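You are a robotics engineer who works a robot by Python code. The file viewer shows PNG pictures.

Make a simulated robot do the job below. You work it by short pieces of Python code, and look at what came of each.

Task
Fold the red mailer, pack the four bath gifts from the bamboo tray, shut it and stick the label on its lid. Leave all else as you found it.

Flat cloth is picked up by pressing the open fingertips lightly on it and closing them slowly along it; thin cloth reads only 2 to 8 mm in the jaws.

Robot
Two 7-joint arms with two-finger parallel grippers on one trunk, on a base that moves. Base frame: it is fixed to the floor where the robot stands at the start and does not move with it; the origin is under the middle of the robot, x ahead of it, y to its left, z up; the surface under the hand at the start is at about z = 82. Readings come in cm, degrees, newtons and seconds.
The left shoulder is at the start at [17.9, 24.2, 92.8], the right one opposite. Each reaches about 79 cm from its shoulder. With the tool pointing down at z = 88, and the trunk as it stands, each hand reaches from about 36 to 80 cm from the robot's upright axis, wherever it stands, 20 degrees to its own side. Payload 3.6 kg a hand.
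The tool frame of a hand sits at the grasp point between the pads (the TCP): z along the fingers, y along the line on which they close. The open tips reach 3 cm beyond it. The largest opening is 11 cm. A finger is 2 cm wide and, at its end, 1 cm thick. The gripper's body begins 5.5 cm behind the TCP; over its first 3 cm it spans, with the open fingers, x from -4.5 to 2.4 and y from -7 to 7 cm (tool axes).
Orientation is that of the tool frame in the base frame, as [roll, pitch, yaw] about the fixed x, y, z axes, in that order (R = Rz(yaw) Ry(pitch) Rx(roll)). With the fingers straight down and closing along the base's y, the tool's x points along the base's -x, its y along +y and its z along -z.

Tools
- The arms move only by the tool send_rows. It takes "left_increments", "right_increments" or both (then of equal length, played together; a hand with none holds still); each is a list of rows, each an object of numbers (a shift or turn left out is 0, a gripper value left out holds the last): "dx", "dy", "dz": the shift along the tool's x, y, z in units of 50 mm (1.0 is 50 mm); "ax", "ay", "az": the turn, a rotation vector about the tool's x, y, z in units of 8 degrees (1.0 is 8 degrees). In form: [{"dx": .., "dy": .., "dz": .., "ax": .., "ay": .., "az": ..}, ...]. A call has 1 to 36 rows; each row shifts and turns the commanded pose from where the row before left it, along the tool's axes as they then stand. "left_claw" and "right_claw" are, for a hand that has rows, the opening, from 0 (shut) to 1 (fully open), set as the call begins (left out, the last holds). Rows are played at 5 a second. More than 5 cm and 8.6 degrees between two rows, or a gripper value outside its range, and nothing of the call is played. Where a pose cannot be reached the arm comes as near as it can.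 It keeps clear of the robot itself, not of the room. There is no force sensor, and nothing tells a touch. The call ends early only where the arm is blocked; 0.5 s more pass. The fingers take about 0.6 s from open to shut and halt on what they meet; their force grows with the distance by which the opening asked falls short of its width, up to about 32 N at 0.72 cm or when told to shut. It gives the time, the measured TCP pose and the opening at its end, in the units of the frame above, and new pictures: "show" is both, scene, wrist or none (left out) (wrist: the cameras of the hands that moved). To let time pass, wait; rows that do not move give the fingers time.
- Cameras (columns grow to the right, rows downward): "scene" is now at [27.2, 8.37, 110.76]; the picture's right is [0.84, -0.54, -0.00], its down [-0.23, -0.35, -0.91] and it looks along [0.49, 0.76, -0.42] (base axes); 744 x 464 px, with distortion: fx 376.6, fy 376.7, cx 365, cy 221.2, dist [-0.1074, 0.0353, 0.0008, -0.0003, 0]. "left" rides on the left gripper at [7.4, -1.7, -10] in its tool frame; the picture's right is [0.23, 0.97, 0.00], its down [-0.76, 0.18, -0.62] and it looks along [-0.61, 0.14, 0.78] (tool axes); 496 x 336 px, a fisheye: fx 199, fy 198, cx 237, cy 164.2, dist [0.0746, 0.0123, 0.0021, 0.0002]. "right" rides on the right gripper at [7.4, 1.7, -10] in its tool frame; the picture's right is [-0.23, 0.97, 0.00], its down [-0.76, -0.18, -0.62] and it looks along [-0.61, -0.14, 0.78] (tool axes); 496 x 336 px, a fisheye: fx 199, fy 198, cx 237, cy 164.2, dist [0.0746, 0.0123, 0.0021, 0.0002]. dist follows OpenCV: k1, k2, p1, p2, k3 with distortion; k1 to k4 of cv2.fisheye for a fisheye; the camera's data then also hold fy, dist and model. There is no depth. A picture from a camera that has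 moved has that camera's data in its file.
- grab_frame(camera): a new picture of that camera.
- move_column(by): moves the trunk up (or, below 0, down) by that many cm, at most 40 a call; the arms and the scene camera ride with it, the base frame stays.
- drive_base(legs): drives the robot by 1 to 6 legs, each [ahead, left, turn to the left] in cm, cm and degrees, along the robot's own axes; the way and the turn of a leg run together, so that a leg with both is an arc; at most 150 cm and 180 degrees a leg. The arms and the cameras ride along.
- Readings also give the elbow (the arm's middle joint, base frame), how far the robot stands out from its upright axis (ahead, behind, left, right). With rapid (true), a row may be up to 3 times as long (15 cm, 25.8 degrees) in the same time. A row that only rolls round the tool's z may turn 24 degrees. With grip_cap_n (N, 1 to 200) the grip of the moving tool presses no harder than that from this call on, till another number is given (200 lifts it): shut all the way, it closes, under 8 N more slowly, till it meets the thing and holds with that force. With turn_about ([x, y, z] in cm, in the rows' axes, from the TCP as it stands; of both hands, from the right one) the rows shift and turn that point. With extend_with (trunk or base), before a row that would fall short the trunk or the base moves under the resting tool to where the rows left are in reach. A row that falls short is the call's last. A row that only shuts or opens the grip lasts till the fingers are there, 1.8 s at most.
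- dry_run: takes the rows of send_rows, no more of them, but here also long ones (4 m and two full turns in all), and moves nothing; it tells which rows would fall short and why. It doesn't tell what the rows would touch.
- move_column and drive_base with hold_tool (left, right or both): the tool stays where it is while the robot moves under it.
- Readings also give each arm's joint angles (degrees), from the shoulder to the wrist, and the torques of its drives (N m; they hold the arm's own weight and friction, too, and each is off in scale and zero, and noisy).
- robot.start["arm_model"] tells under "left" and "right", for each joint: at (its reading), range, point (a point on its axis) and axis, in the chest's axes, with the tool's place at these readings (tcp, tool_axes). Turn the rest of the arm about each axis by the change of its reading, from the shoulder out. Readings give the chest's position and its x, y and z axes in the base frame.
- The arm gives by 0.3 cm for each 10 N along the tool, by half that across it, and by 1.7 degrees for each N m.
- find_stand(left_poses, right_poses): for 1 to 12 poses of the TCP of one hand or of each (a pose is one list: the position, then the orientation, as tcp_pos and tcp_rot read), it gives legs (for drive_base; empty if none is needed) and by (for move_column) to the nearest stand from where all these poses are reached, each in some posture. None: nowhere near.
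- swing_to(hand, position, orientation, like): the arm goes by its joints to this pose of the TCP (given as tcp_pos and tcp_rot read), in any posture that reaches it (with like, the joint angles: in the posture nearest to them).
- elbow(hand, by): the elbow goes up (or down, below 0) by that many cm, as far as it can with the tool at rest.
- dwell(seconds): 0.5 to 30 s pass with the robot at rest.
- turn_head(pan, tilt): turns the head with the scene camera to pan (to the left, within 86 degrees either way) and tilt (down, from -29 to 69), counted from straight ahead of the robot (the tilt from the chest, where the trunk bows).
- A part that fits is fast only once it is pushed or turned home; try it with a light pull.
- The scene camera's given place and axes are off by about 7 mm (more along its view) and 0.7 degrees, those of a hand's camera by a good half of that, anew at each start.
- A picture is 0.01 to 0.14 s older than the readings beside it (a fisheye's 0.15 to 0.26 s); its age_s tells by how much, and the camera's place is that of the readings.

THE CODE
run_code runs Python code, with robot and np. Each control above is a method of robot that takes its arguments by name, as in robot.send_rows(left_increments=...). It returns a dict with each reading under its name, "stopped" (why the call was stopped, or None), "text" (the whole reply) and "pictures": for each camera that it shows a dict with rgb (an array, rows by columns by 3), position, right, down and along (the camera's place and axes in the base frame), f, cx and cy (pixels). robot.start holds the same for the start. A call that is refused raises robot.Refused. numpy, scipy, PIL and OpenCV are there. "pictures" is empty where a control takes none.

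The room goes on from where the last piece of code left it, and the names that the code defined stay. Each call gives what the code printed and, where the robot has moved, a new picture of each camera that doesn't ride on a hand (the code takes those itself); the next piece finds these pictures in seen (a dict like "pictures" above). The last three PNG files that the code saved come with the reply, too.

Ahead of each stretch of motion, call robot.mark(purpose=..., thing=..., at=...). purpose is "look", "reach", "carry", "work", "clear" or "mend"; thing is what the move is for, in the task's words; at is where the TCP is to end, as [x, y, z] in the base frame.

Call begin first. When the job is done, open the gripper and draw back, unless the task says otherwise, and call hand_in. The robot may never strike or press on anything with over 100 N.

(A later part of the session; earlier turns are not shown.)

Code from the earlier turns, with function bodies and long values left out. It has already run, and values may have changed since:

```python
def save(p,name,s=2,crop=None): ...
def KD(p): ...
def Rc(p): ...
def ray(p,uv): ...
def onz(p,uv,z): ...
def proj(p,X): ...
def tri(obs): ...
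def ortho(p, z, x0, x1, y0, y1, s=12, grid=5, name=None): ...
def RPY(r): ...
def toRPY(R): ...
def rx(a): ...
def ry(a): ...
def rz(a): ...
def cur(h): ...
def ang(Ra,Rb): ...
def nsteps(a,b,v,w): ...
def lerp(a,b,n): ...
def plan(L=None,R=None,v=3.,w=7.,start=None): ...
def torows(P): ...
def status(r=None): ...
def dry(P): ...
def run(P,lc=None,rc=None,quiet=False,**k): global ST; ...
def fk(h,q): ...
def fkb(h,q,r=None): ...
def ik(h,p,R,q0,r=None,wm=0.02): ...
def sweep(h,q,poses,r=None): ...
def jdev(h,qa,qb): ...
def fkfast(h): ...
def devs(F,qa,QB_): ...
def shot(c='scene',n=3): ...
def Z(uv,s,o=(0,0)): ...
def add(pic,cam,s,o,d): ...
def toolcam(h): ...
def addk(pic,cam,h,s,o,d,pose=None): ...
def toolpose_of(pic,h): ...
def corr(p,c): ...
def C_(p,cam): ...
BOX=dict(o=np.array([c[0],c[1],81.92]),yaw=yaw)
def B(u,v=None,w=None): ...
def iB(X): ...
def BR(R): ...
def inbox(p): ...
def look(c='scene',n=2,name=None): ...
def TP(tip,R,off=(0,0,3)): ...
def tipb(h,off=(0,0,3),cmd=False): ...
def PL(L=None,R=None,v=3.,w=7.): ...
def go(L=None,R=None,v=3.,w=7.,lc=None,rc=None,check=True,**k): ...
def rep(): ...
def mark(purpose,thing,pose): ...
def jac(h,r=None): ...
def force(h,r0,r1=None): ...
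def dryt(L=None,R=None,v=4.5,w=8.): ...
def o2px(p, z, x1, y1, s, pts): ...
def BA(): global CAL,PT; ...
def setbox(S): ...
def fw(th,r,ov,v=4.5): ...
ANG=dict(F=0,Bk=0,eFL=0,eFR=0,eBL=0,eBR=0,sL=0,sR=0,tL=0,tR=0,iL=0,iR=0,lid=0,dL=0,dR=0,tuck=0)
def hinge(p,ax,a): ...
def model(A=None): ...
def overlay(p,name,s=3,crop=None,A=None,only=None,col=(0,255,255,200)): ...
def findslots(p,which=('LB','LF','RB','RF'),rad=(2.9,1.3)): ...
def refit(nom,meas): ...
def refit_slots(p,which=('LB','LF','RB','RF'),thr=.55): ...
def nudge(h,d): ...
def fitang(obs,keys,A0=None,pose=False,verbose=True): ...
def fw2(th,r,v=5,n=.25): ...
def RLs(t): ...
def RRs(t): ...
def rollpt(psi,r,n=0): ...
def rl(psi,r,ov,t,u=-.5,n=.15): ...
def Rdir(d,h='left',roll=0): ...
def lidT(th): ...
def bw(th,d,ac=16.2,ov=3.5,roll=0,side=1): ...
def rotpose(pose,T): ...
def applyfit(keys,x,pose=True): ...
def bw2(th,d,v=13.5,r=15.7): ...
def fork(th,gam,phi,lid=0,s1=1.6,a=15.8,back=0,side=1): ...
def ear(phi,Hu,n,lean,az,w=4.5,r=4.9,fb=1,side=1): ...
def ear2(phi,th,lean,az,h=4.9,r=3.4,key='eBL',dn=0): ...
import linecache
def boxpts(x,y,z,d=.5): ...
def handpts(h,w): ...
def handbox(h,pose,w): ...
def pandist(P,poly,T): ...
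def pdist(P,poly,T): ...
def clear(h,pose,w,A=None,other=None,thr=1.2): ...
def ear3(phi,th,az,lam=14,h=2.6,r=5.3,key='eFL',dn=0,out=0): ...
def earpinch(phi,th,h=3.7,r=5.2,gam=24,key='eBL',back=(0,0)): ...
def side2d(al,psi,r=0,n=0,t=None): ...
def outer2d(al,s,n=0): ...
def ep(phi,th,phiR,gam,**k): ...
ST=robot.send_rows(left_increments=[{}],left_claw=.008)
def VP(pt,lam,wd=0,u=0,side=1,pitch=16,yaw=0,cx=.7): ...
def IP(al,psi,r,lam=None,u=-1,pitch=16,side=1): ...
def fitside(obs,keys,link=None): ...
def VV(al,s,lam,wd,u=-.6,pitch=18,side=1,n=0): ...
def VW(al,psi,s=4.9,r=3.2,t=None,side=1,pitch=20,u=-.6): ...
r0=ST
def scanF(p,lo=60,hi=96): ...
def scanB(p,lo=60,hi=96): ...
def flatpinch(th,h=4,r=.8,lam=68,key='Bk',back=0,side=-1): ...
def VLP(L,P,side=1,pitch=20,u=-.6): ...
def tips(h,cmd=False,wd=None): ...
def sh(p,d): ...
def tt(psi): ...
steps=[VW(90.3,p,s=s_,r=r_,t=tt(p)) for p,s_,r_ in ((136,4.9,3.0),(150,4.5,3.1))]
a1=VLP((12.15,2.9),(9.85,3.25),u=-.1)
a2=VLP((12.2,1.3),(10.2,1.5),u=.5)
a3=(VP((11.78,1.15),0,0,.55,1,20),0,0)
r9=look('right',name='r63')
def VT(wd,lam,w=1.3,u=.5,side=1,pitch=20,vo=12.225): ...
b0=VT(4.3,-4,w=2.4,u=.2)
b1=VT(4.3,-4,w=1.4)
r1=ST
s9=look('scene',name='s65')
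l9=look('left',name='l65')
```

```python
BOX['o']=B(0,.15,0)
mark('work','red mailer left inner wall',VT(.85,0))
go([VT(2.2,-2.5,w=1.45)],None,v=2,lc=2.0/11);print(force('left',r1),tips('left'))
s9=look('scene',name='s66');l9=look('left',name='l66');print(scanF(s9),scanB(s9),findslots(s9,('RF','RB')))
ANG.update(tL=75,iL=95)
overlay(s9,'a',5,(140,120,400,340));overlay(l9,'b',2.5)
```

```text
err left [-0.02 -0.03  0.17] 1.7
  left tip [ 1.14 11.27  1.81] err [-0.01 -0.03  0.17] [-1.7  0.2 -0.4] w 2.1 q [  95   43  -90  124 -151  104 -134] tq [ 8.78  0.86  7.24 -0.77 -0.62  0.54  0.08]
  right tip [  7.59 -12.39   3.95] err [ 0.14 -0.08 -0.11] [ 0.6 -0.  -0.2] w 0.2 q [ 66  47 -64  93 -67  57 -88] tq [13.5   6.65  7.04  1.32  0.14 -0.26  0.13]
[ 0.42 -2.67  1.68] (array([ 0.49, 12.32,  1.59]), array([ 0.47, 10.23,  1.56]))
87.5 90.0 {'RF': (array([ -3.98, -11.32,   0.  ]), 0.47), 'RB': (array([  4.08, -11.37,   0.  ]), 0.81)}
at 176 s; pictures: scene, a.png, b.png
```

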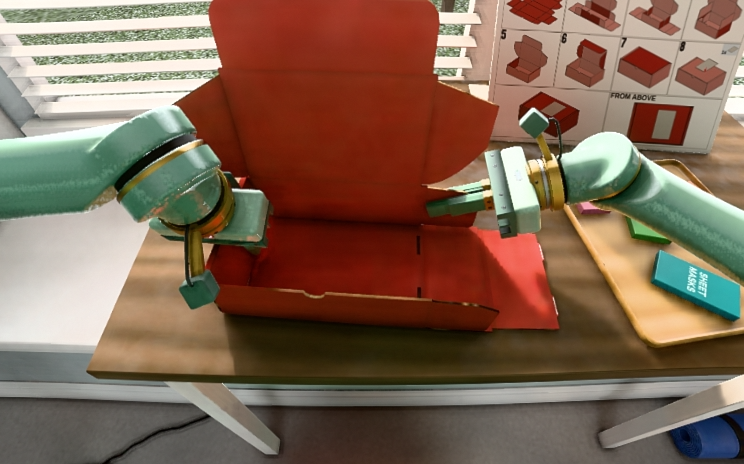

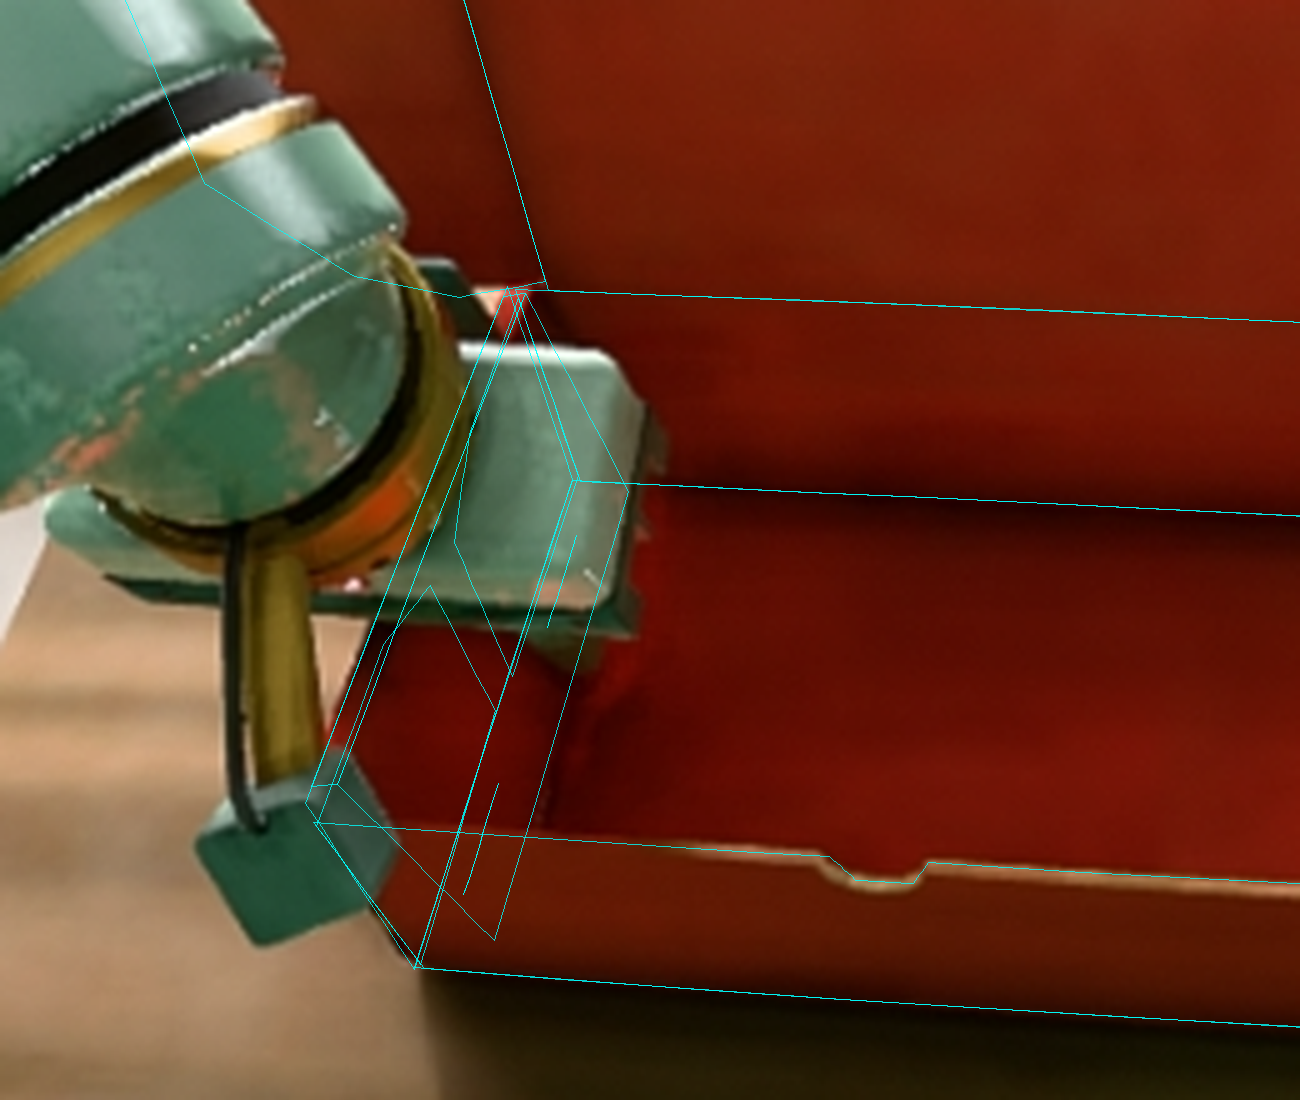

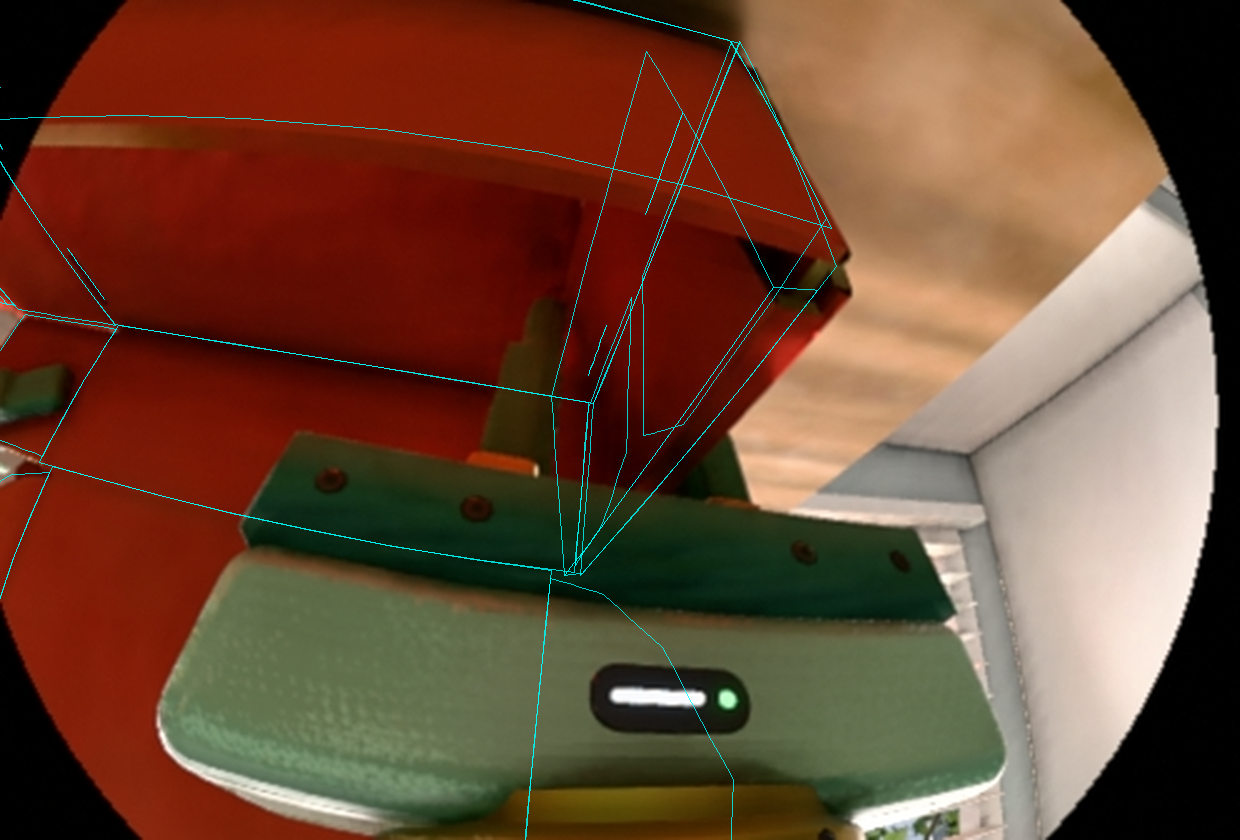

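```python
go([VT(.95,-.5,w=1.55,vo=12.3)],None,v=2,lc=.4/11);print(force('left',r1),tips('left'))
s9=look('scene',name='s67');l9=look('left',name='l67');r9=look('right',name='r67');print(scanF(s9),scanB(s9),findslots(s9,('RF','RB')))
ANG.update(tL=90,iL=90)
def gam(p,g=.55):
    q=dict(p);q['rgb']=(255*(p['rgb']/255.)**g).astype(np.uint8);return q
overlay(gam(s9),'a',6,(170,150,350,330));overlay(gam(l9),'b',4,(170,0,420,250));save(gam(r9),'c',6,(80,10,240,140))
```

```text
left tip [ 1.22 11.6   1.7 ] err [ 0.08 -0.24 -0.08] [-0.6  0.3 -0.4] w 0.88 q [  94   45  -89  125 -150  102 -134] tq [ 9.47  1.14  9.43 -1.04 -0.68  0.31  0.22]
  right tip [  7.63 -12.43   3.97] err [ 0.16 -0.12 -0.07] [ 0.3 -0.1 -0.3] w 0.2 q [ 66  47 -64  93 -67  57 -87] tq [12.37  6.26  6.9   0.9   0.23 -0.19 -0.01]
[-0.47 -2.71 -1.55] (array([ 0.56, 12.04,  1.46]), array([ 0.56, 11.16,  1.46]))
86.0 90.0 {'RF': (array([ -3.93, -11.37,   0.  ]), 0.47), 'RB': (array([  4.13, -11.42,   0.  ]), 0.82)}
at 177 s; pictures: scene, a.png, b.png, c.png
```

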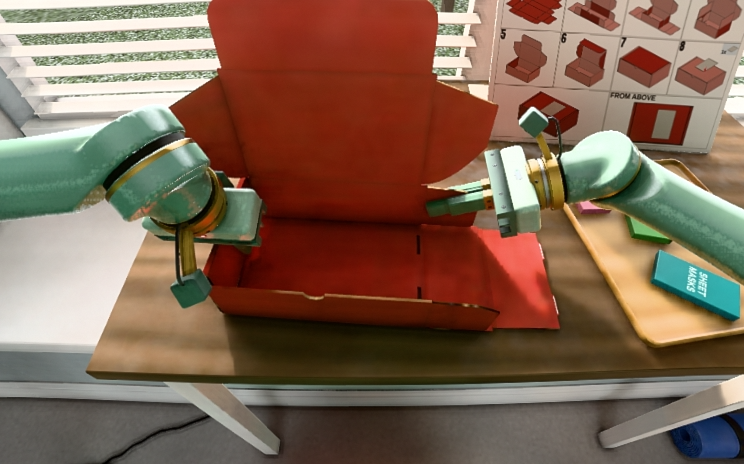

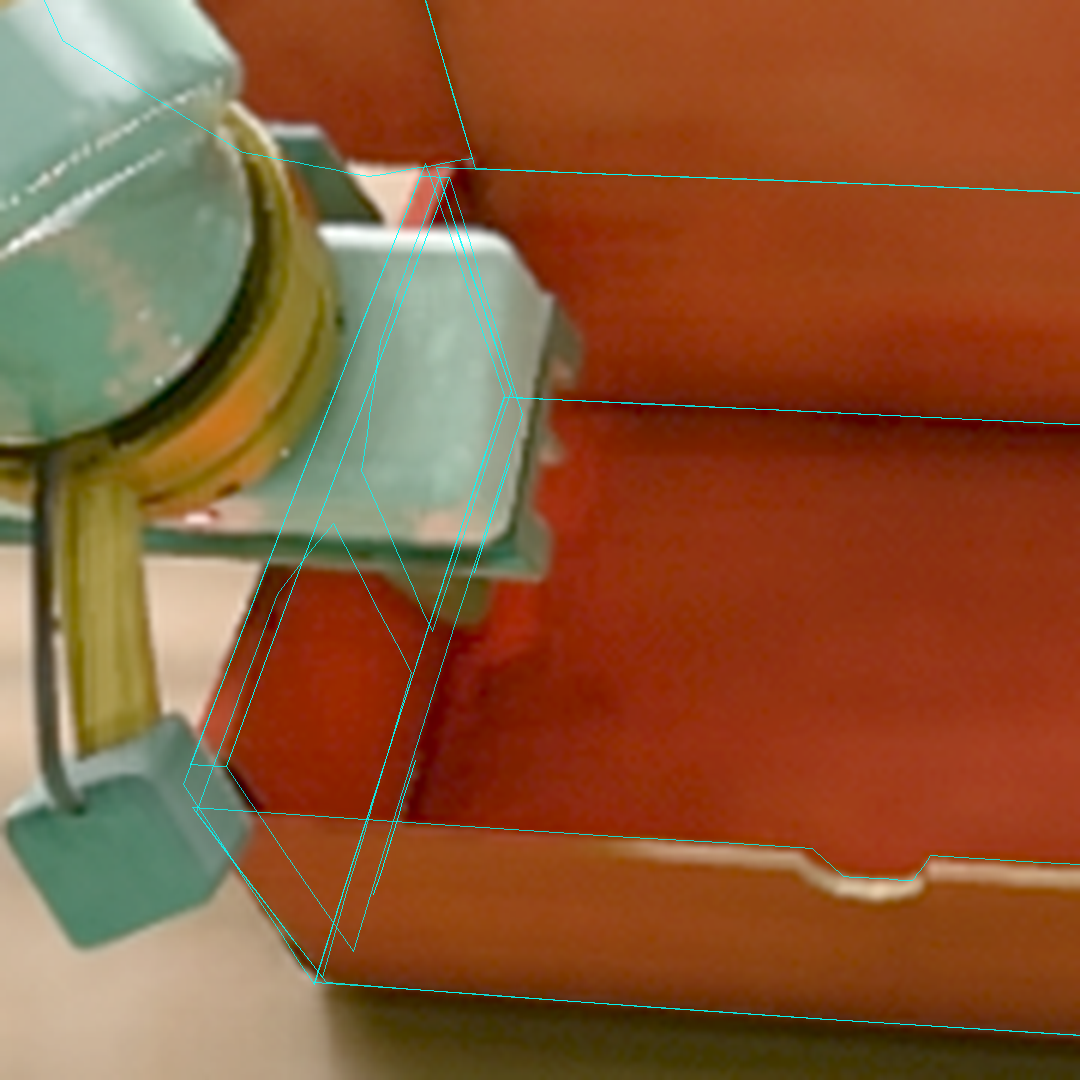

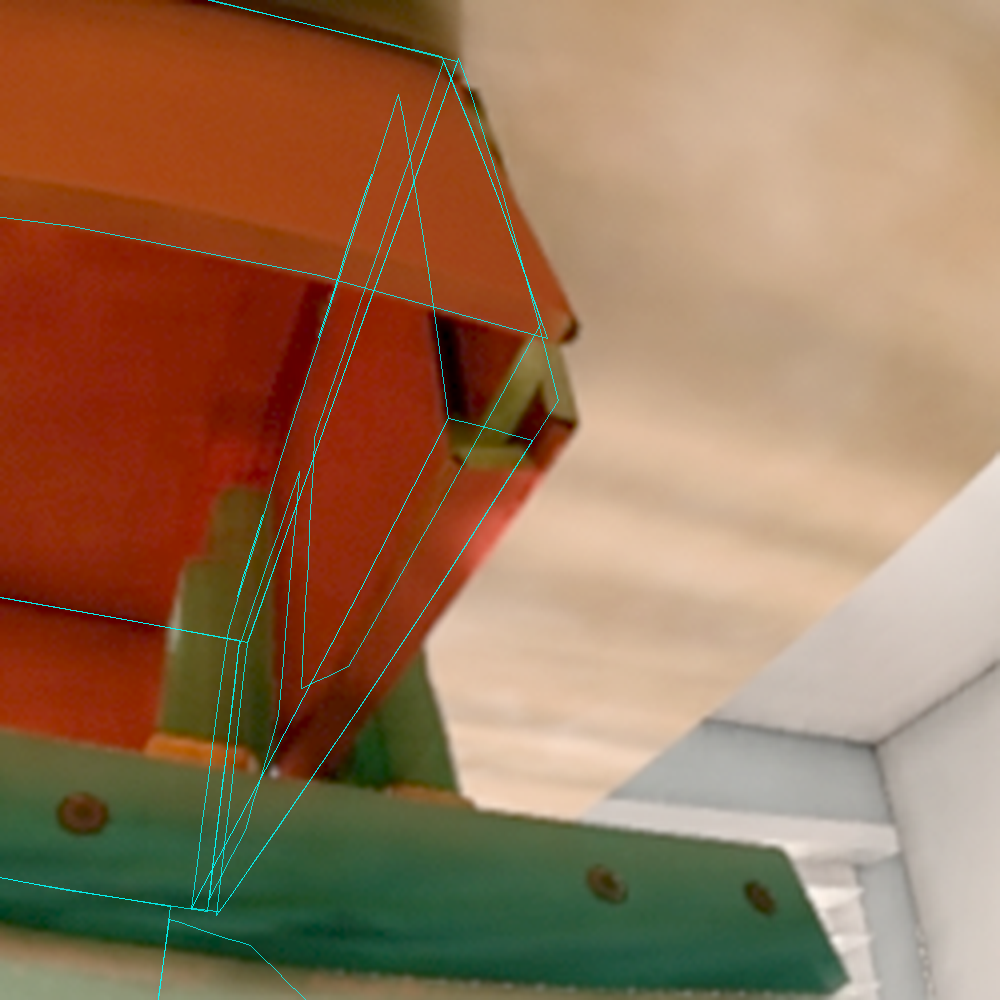

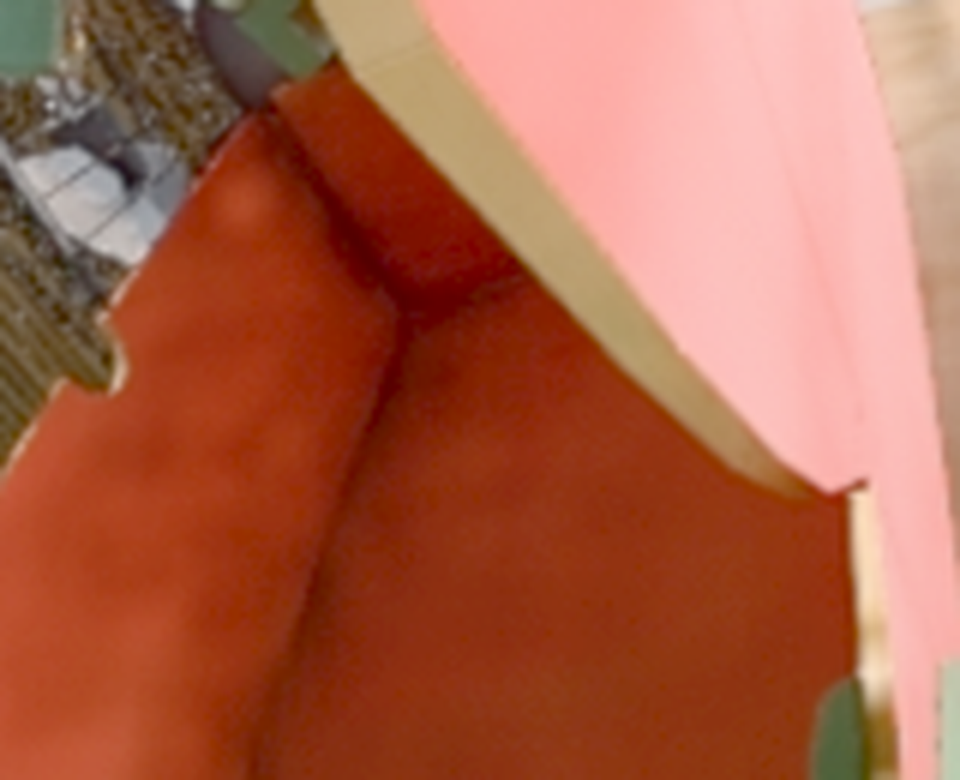

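```python
for pit in (20,24):
  for w_ in (.7,.4): print(pit,w_,clear('left',VP((11.75,w_),0,0,1.1,1,pit),.9,{'F':86},thr=.9))
pp=VP((11.8,.1),0,0,1.2,1,23);print(dryt([pp],None))
mark('work','red mailer left inner wall',pp)
go([pp],None,v=.55,lc=.82/11);print(force('left',r1),tips('left'))
s9=look('scene',name='s68');l9=look('left',name='l68');print(scanF(s9),scanB(s9),findslots(s9,('RF','RB')))
overlay(gam(s9),'a',6,(170,150,350,330));overlay(gam(l9),'b',3.5,(170,20,460,290))
```

```text
20 0.7 hands 18.6 f+-base:0.48 f+-eFL:0.20 f+-eBL:0.20 f+-sL:-0.03 f+-tL:-0.02 f+-iL:0.62 f+-table:0.85 f--base:0.47 f--eFL:0.44 f--eBL:0.44 f--sL:0.67 f--tL:0.03 f--iL:0.02 f--table:0.85 body-eFL:0.61 body-sL:0.35 body-tL:0.33 body-iL:0.37
20 0.4 hands 18.6 f+-base:0.19 f+-eFL:0.20 f+-eBL:0.20 f+-sL:-0.03 f+-tL:-0.02 f+-iL:0.62 f+-table:0.55 f--base:0.17 f--eFL:0.44 f--eBL:0.44 f--sL:0.67 f--tL:0.03 f--iL:0.02 f--table:0.55 body-eFL:0.33 body-sL:0.09 body-tL:0.03 body-iL:0.13
24 0.7 hands 18.8 f+-base:0.46 f+-eFL:0.20 f+-eBL:0.20 f+-sL:-0.03 f+-tL:-0.02 f+-iL:0.62 f+-table:0.83 f--base:0.45 f--eFL:0.44 f--eBL:0.45 f--sL:0.68 f--tL:0.03 f--iL:0.02 f--table:0.83 body-eFL:0.27 body-sL:0.07 body-tL:-0.00 body-iL:0.11
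24 0.4 hands 18.8 f+-base:0.17 f+-eFL:0.20 f+-eBL:0.20 f+-sL:-0.03 f+-tL:-0.02 f+-iL:0.62 f+-table:0.53 f--base:0.15 f--eFL:0.44 f--eBL:0.45 f--sL:0.68 f--tL:0.03 f--iL:0.02 f--table:0.53 body-eFL:0.02 body-sL:0.02 body-tL:-0.08 body-iL:0.08
(1, 'every row is in reach')
  err left [-0.25 -0.1   0.47] 0.8
  left tip [ 1.58 11.65  0.83] err [-0.23 -0.14  0.47] [-0.1  0.7 -0.5] w 0.95 q [  93   45  -90  125 -153  100 -133] tq [ 6.51  0.54  5.92 -1.42 -0.12 -0.11  0.15]
  right tip [  7.61 -12.35   4.06] err [ 0.14 -0.03  0.02] [ 0.3 -0.2 -0.4] w 0.2 q [ 66  48 -64  93 -67  57 -87] tq [13.06  5.34  6.8   1.35  0.3  -0.09  0.1 ]
[-1.91 -0.64  8.37] (array([ 0.94, 12.13,  0.57]), array([ 0.93, 11.18,  0.57]))
87.0 90.0 {'RF': (array([ -3.98, -11.37,   0.  ]), 0.49), 'RB': (array([  4.08, -11.47,   0.  ]), 0.82)}
at 178 s; pictures: scene, a.png, b.png
```

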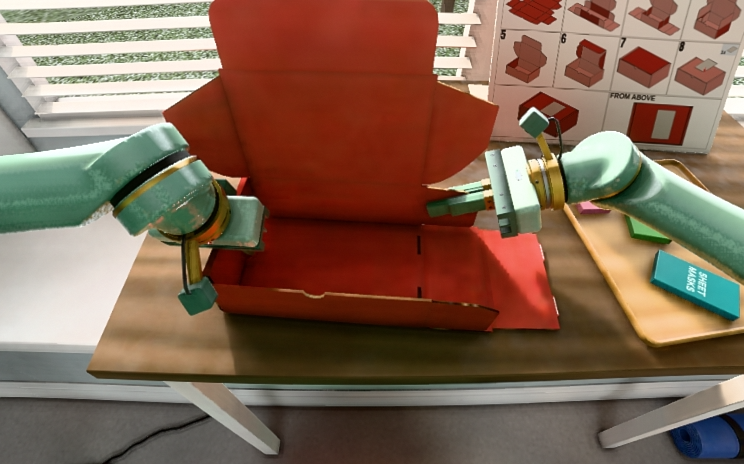

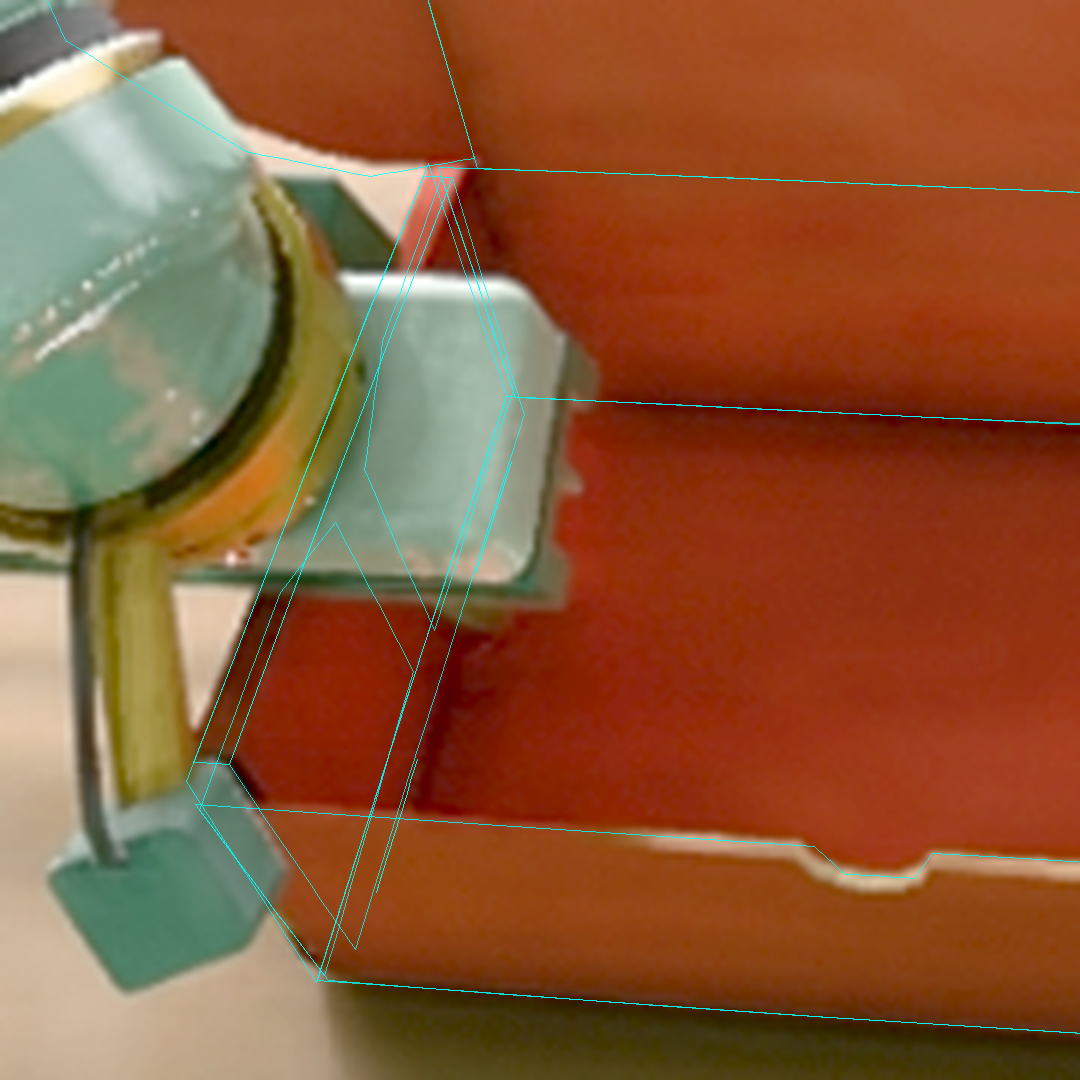

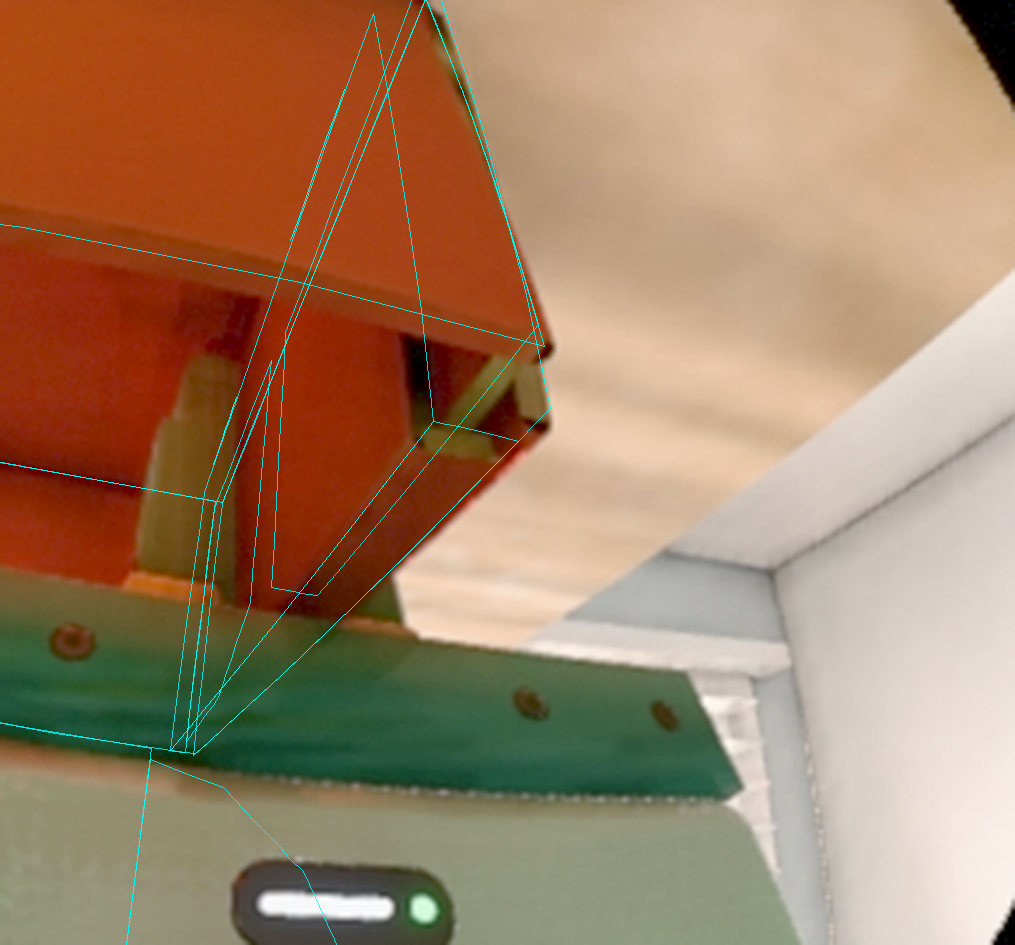

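```python
go([nudge('left',(0,0,-.35))],None,v=.4);print(force('left',r1),tips('left'))
l8=look('left',name='l69')
pp=VP((11.72,1.0),0,0,.9,1,22);mark('work','red mailer left inner wall',pp)
go([pp],None,v=1.3,lc=2.2/11);print(force('left',r1),tips('left'))
s9=look('scene',name='s70');l9=look('left',name='l70');r9=look('right',name='r70');print(scanF(s9),scanB(s9),findslots(s9,('RF','RB')))
overlay(gam(s9),'a',6,(170,150,350,330));overlay(gam(l9),'b',3.5,(170,20,460,290));overlay(gam(l8),'c',3.5,(170,20,460,290))
```

```text
err left [-0.25 -0.1   0.77] 0.9
  left tip [ 1.58 11.64  0.78] err [-0.23 -0.14  0.77] [-0.2  0.7 -0.6] w 0.96 q [  93   45  -90  125 -153  100 -133] tq [ 4.41 -0.06  3.03 -1.79  0.12 -0.13  0.15]
  right tip [  7.59 -12.35   4.1 ] err [ 0.12 -0.03  0.06] [ 0.2 -0.2 -0.4] w 0.2 q [ 66  48 -64  93 -67  57 -87] tq [12.97  5.03  6.59  1.52  0.34 -0.09  0.08]
[-3.16  0.86 15.99] (array([ 0.94, 12.13,  0.52]), array([ 0.93, 11.17,  0.52]))
  left tip [ 1.38 11.8   1.32] err [-0.16  0.09  0.07] [-0.2  0.3 -0.4] w 2.16 q [  94   46  -90  126 -152  100 -133] tq [ 9.04  0.5  10.16  0.11 -0.29 -0.22  0.08]
  right tip [  7.66 -12.59   3.95] err [ 0.2  -0.26 -0.08] [ 0.1 -0.2 -0.2] w 0.2 q [ 66  48 -64  93 -67  57 -87] tq [12.26  4.11  6.39  1.85  0.35 -0.09  0.1 ]
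[ 1.64 -0.72 -2.89] (array([ 0.73, 12.88,  1.06]), array([ 0.72, 10.72,  1.07]))
87.5 89.5 {'RF': (array([ -3.88, -11.42,   0.  ]), 0.48), 'RB': (array([  4.18, -11.52,   0.  ]), 0.8)}
at 180 s; pictures: scene, a.png, b.png, c.png
```

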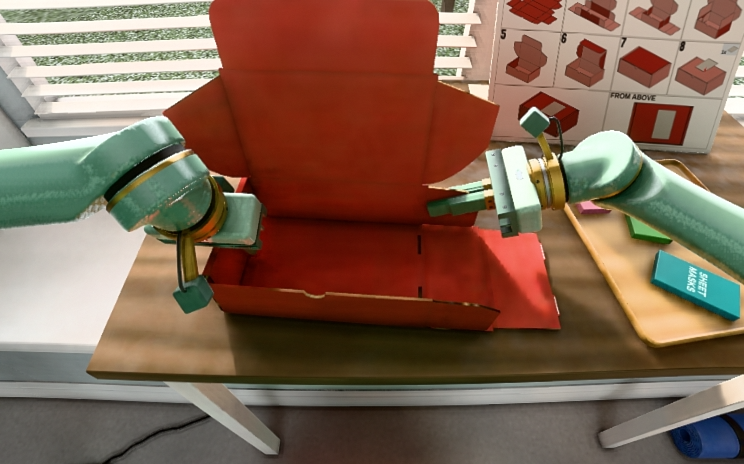

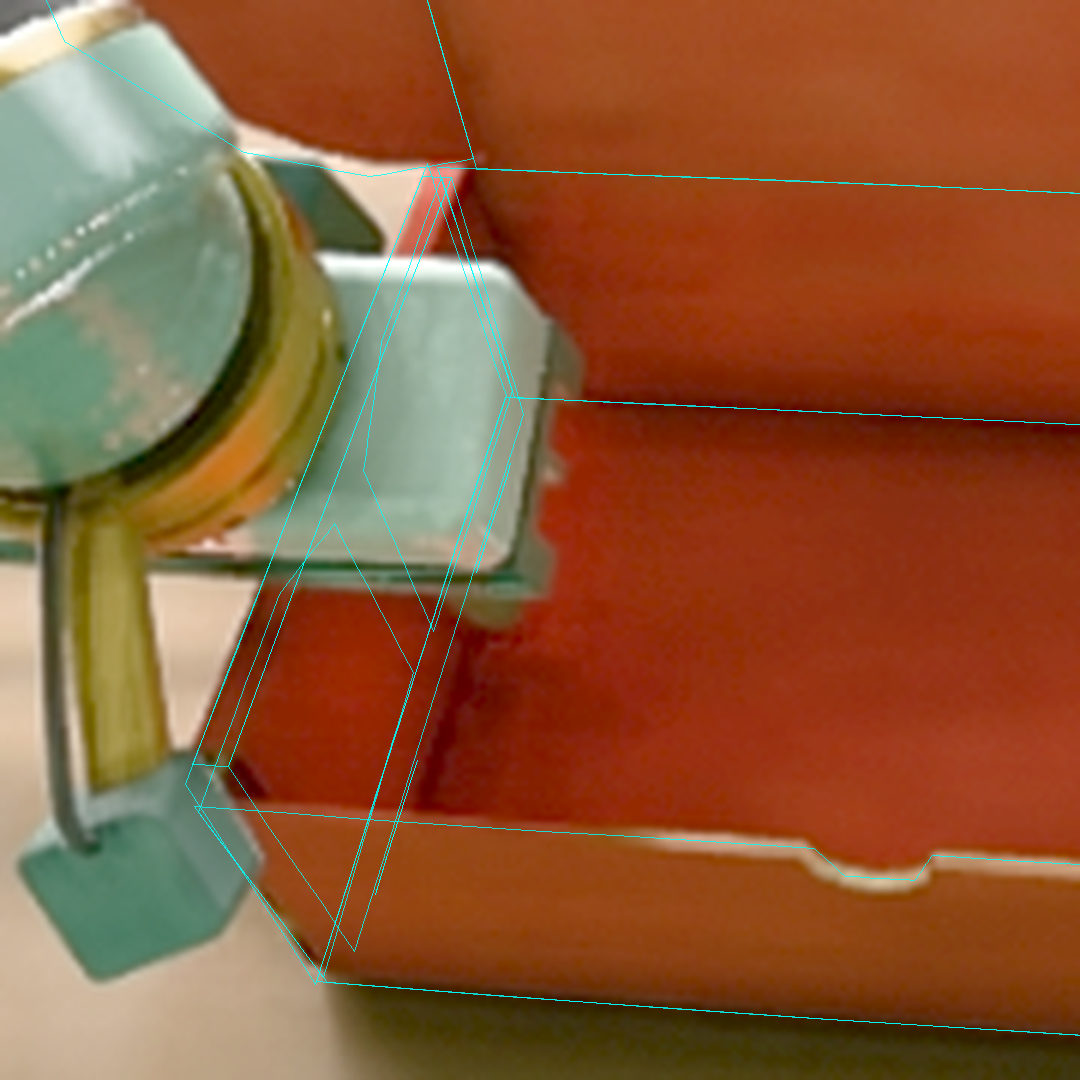

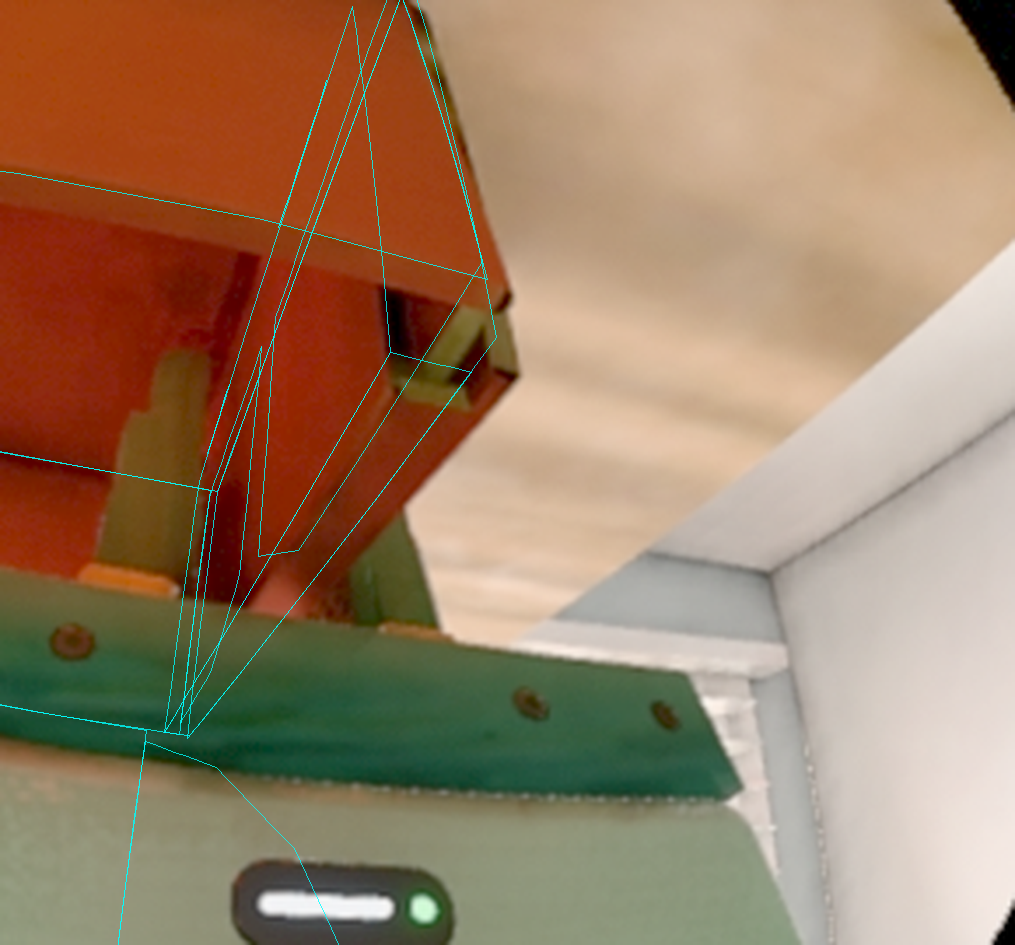

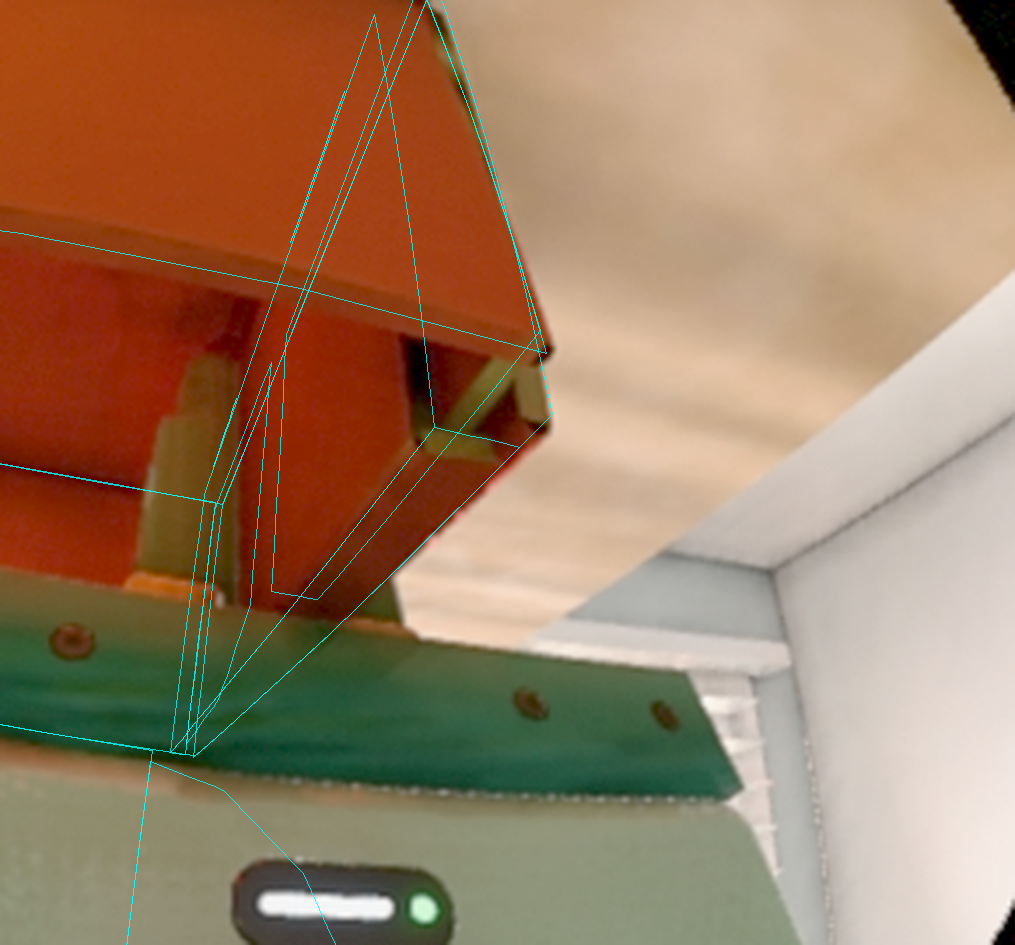

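```python
ANG.update(F=87.5,Bk=89.5,sL=90,tL=90,iL=90,eFL=90,eBL=90);BOX['o']=B(.08,-.03,0)
ks=sorted([k for k in linecache.cache if k.startswith('code')],key=lambda s:int(s[4:]))
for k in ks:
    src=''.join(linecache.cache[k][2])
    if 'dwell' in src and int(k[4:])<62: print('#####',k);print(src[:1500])
```

```text
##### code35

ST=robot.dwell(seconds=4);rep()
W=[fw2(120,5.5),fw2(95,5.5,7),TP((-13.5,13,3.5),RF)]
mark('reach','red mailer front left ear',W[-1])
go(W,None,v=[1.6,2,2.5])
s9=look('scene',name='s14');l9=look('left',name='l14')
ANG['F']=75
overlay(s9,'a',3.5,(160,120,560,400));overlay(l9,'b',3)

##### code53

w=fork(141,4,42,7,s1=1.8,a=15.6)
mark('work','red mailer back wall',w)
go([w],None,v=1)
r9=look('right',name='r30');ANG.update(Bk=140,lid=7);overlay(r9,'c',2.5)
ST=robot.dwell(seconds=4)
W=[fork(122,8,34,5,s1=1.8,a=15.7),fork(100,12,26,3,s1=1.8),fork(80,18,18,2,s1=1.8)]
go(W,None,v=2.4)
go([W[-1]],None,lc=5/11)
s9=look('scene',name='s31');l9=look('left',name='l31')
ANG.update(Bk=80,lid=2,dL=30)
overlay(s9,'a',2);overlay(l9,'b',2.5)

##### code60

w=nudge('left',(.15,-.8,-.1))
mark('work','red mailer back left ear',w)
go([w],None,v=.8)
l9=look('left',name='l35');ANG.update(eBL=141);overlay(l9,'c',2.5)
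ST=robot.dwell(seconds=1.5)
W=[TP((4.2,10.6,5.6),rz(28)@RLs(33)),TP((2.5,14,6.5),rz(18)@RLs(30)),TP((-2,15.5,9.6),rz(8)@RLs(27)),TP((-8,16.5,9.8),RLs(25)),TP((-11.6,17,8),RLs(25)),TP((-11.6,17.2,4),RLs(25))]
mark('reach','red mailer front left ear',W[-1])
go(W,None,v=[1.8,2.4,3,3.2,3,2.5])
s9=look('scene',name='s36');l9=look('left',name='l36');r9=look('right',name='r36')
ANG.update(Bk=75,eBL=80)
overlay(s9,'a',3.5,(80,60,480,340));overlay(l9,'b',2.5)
at 180 s; pictures: none, as the robot has not moved
```

```python
def earpush(phi,key,wd=6.4,r=4.7,w=3.9,lam=66,dn=0,th=None):
    fb=1 if key[1]=='B' else -1;A={key:phi}
    if th: A['Bk' if fb>0 else 'F']=th
    _,T=model(A);Te=T[key];m=-Te[:3,2];R=RRs(lam);sg=np.sign(R[0,1])*fb
    c=np.array([(x,sg*(wd/2+y),3) for x in (-.8,.8) for y in (0,.85)]);c0=c.mean(0)
    n=-((c-c0)@R.T@m).min()+dn
    return TP((Te@np.array([fb*(7.7+w),-(11.87+r),-.25-n,1]))[:3],R,off=c0)
EB=[earpush(0,'eBR',dn=.5,r=4.9)]+[earpush(p,'eBR',r=r_) for p,r_ in ((18,4.9),(38,4.9),(58,4.9),(78,4.8),(98,4.8),(118,4.9),(138,5.0))]
for w,p in zip(EB,(0,18,38,58,78,98,118,138)): print(p,iB(w[0]+w[1]@[0,0,3]),clear('right',w,6.4,{'eBR':p},thr=1.5))
EFr=[earpush(0,'eFR',dn=.6,r=4.9)]+[earpush(p,'eFR',r=r_) for p,r_ in ((18,4.9),(38,4.9),(58,4.9),(78,4.8),(98,4.8),(118,4.9),(138,5.0))]
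for w,p in zip(EFr,(0,18,38,58,78,98,118,138)): print(p,iB(w[0]+w[1]@[0,0,3]),clear('right',w,6.4,{'eFR':p,'eBR':max(p,72)},thr=1.5))
print(dryt(None,EB));print(dryt(None,[EB[0]]+EFr))
```

```text
0 [  5.29 -16.77   3.89] hands 22.2 f+-eBR:0.61
18 [  3.32 -16.77   3.91] hands 22.0 f+-eBR:0.10
38 [  1.72 -16.22   3.92] hands 21.4 f+-eBR:0.07
58 [  0.35 -15.11   3.93] hands 20.2 f+-eBR:0.06
78 [ -0.45 -13.51   3.94] hands 18.7 f+-eBR:0.05
98 [ -0.73 -11.83   3.94] hands 17.0 f+-eBR:0.04 body-eFR:1.32
118 [ -0.56 -10.22   3.94] hands 15.4 f+-eBR:0.05 body-eFR:0.74
138 [ 0.18 -8.68  3.93] hands 13.9 f+-eBR:0.07 body-eFR:1.49 body-dR:1.19
0 [ -5.55 -16.77   3.84] hands 22.0 f--eFR:0.67
18 [ -3.48 -16.77   3.93] hands 22.1 f--eFR:0.09
38 [ -1.87 -16.23   4.  ] hands 21.4 f--eFR:0.07
58 [ -0.5  -15.12   4.06] hands 20.2 f+-eBR:1.02 f--eFR:0.05
78 [  0.31 -13.52   4.1 ] hands 18.6 f+-eBR:0.21 f--eFR:0.04
98 [  0.59 -11.82   4.11] hands 17.0 f+-eBR:-0.11 f--eFR:0.05
118 [  0.42 -10.21   4.1 ] hands 15.4 f+-eBR:-0.12 f--eFR:0.06
138 [-0.34 -8.66  4.07] hands 13.9 f+-eBR:0.45 f--eFR:0.08
(9, 'every row is in reach')
(12, 'every row is in reach')
at 180 s; pictures: scene
```

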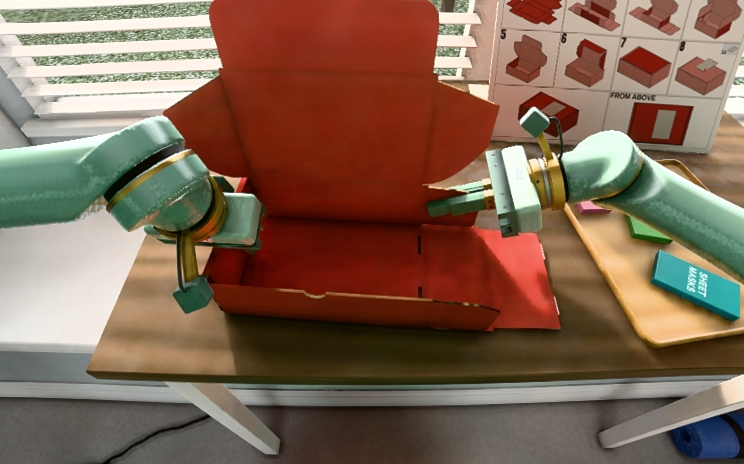

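```python
hold=VP((11.72,.55),0,0,.9,1,22);mark('work','red mailer left side wall',hold)
go([hold],None,v=.5,lc=0)
EB=[earpush(0,'eBR',dn=.5,r=4.9,lam=68)]+[earpush(p,'eBR',r=r_,lam=68) for p,r_ in ((18,4.9),(38,4.9),(58,4.8),(78,4.6),(98,4.5),(118,4.6),(136,4.9))]
EB=[sh(w,(-.1,.15,0)) for w in EB]
mark('work','red mailer back right ear',EB[-1])
go(None,EB[:4],v=[2.4,1.5,1.5,1.5],rc=6.4/11)
s9=look('scene',name='s71');r9=look('right',name='r71');print(scanF(s9),scanB(s9),findslots(s9,('RF','RB')))
ANG.update(eBR=58)
overlay(s9,'a',4,(180,100,560,360));overlay(r9,'b',2.5)
```

```text
left tip [ 1.43 11.88  1.02] err [-0.11  0.19  0.22] [-0.3  0.2 -0.5] w 0.89 q [  93   46  -90  125 -152  100 -133] tq [ 7.34  1.24  7.01 -0.5   0.19  0.16  0.18]
  right tip [  7.46 -12.43   3.99] err [ 0.08 -0.14 -0.05] [ 0.2 -0.2 -0.2] w 0.2 q [ 66  48 -64  93 -67  57 -87] tq [12.74  4.91  6.93  1.13  0.34 -0.09  0.04]
  left tip [ 1.41 11.89  1.02] err [-0.13  0.2   0.22] [-0.3  0.2 -1. ] w 0.89 q [  93   46  -90  125 -152  100 -133] tq [ 7.46  0.53  7.48 -0.49  0.07  0.07  0.3 ]
  right tip [  0.39 -15.11   3.84] err [ 0.04 -0.24 -0.11] [ 0.3 -0.1 -0.4] w 6.46 q [ 58  59 -61 109 -65  51 -86] tq [10.    5.02  5.99  2.46  0.54  0.1   0.08]
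85.5 91.5 {'RF': (array([ -3.08, -11.27,   0.  ]), 0.39), 'RB': (array([  3.88, -11.42,   0.  ]), 0.74)}
at 183 s; pictures: scene, a.png, b.png
```

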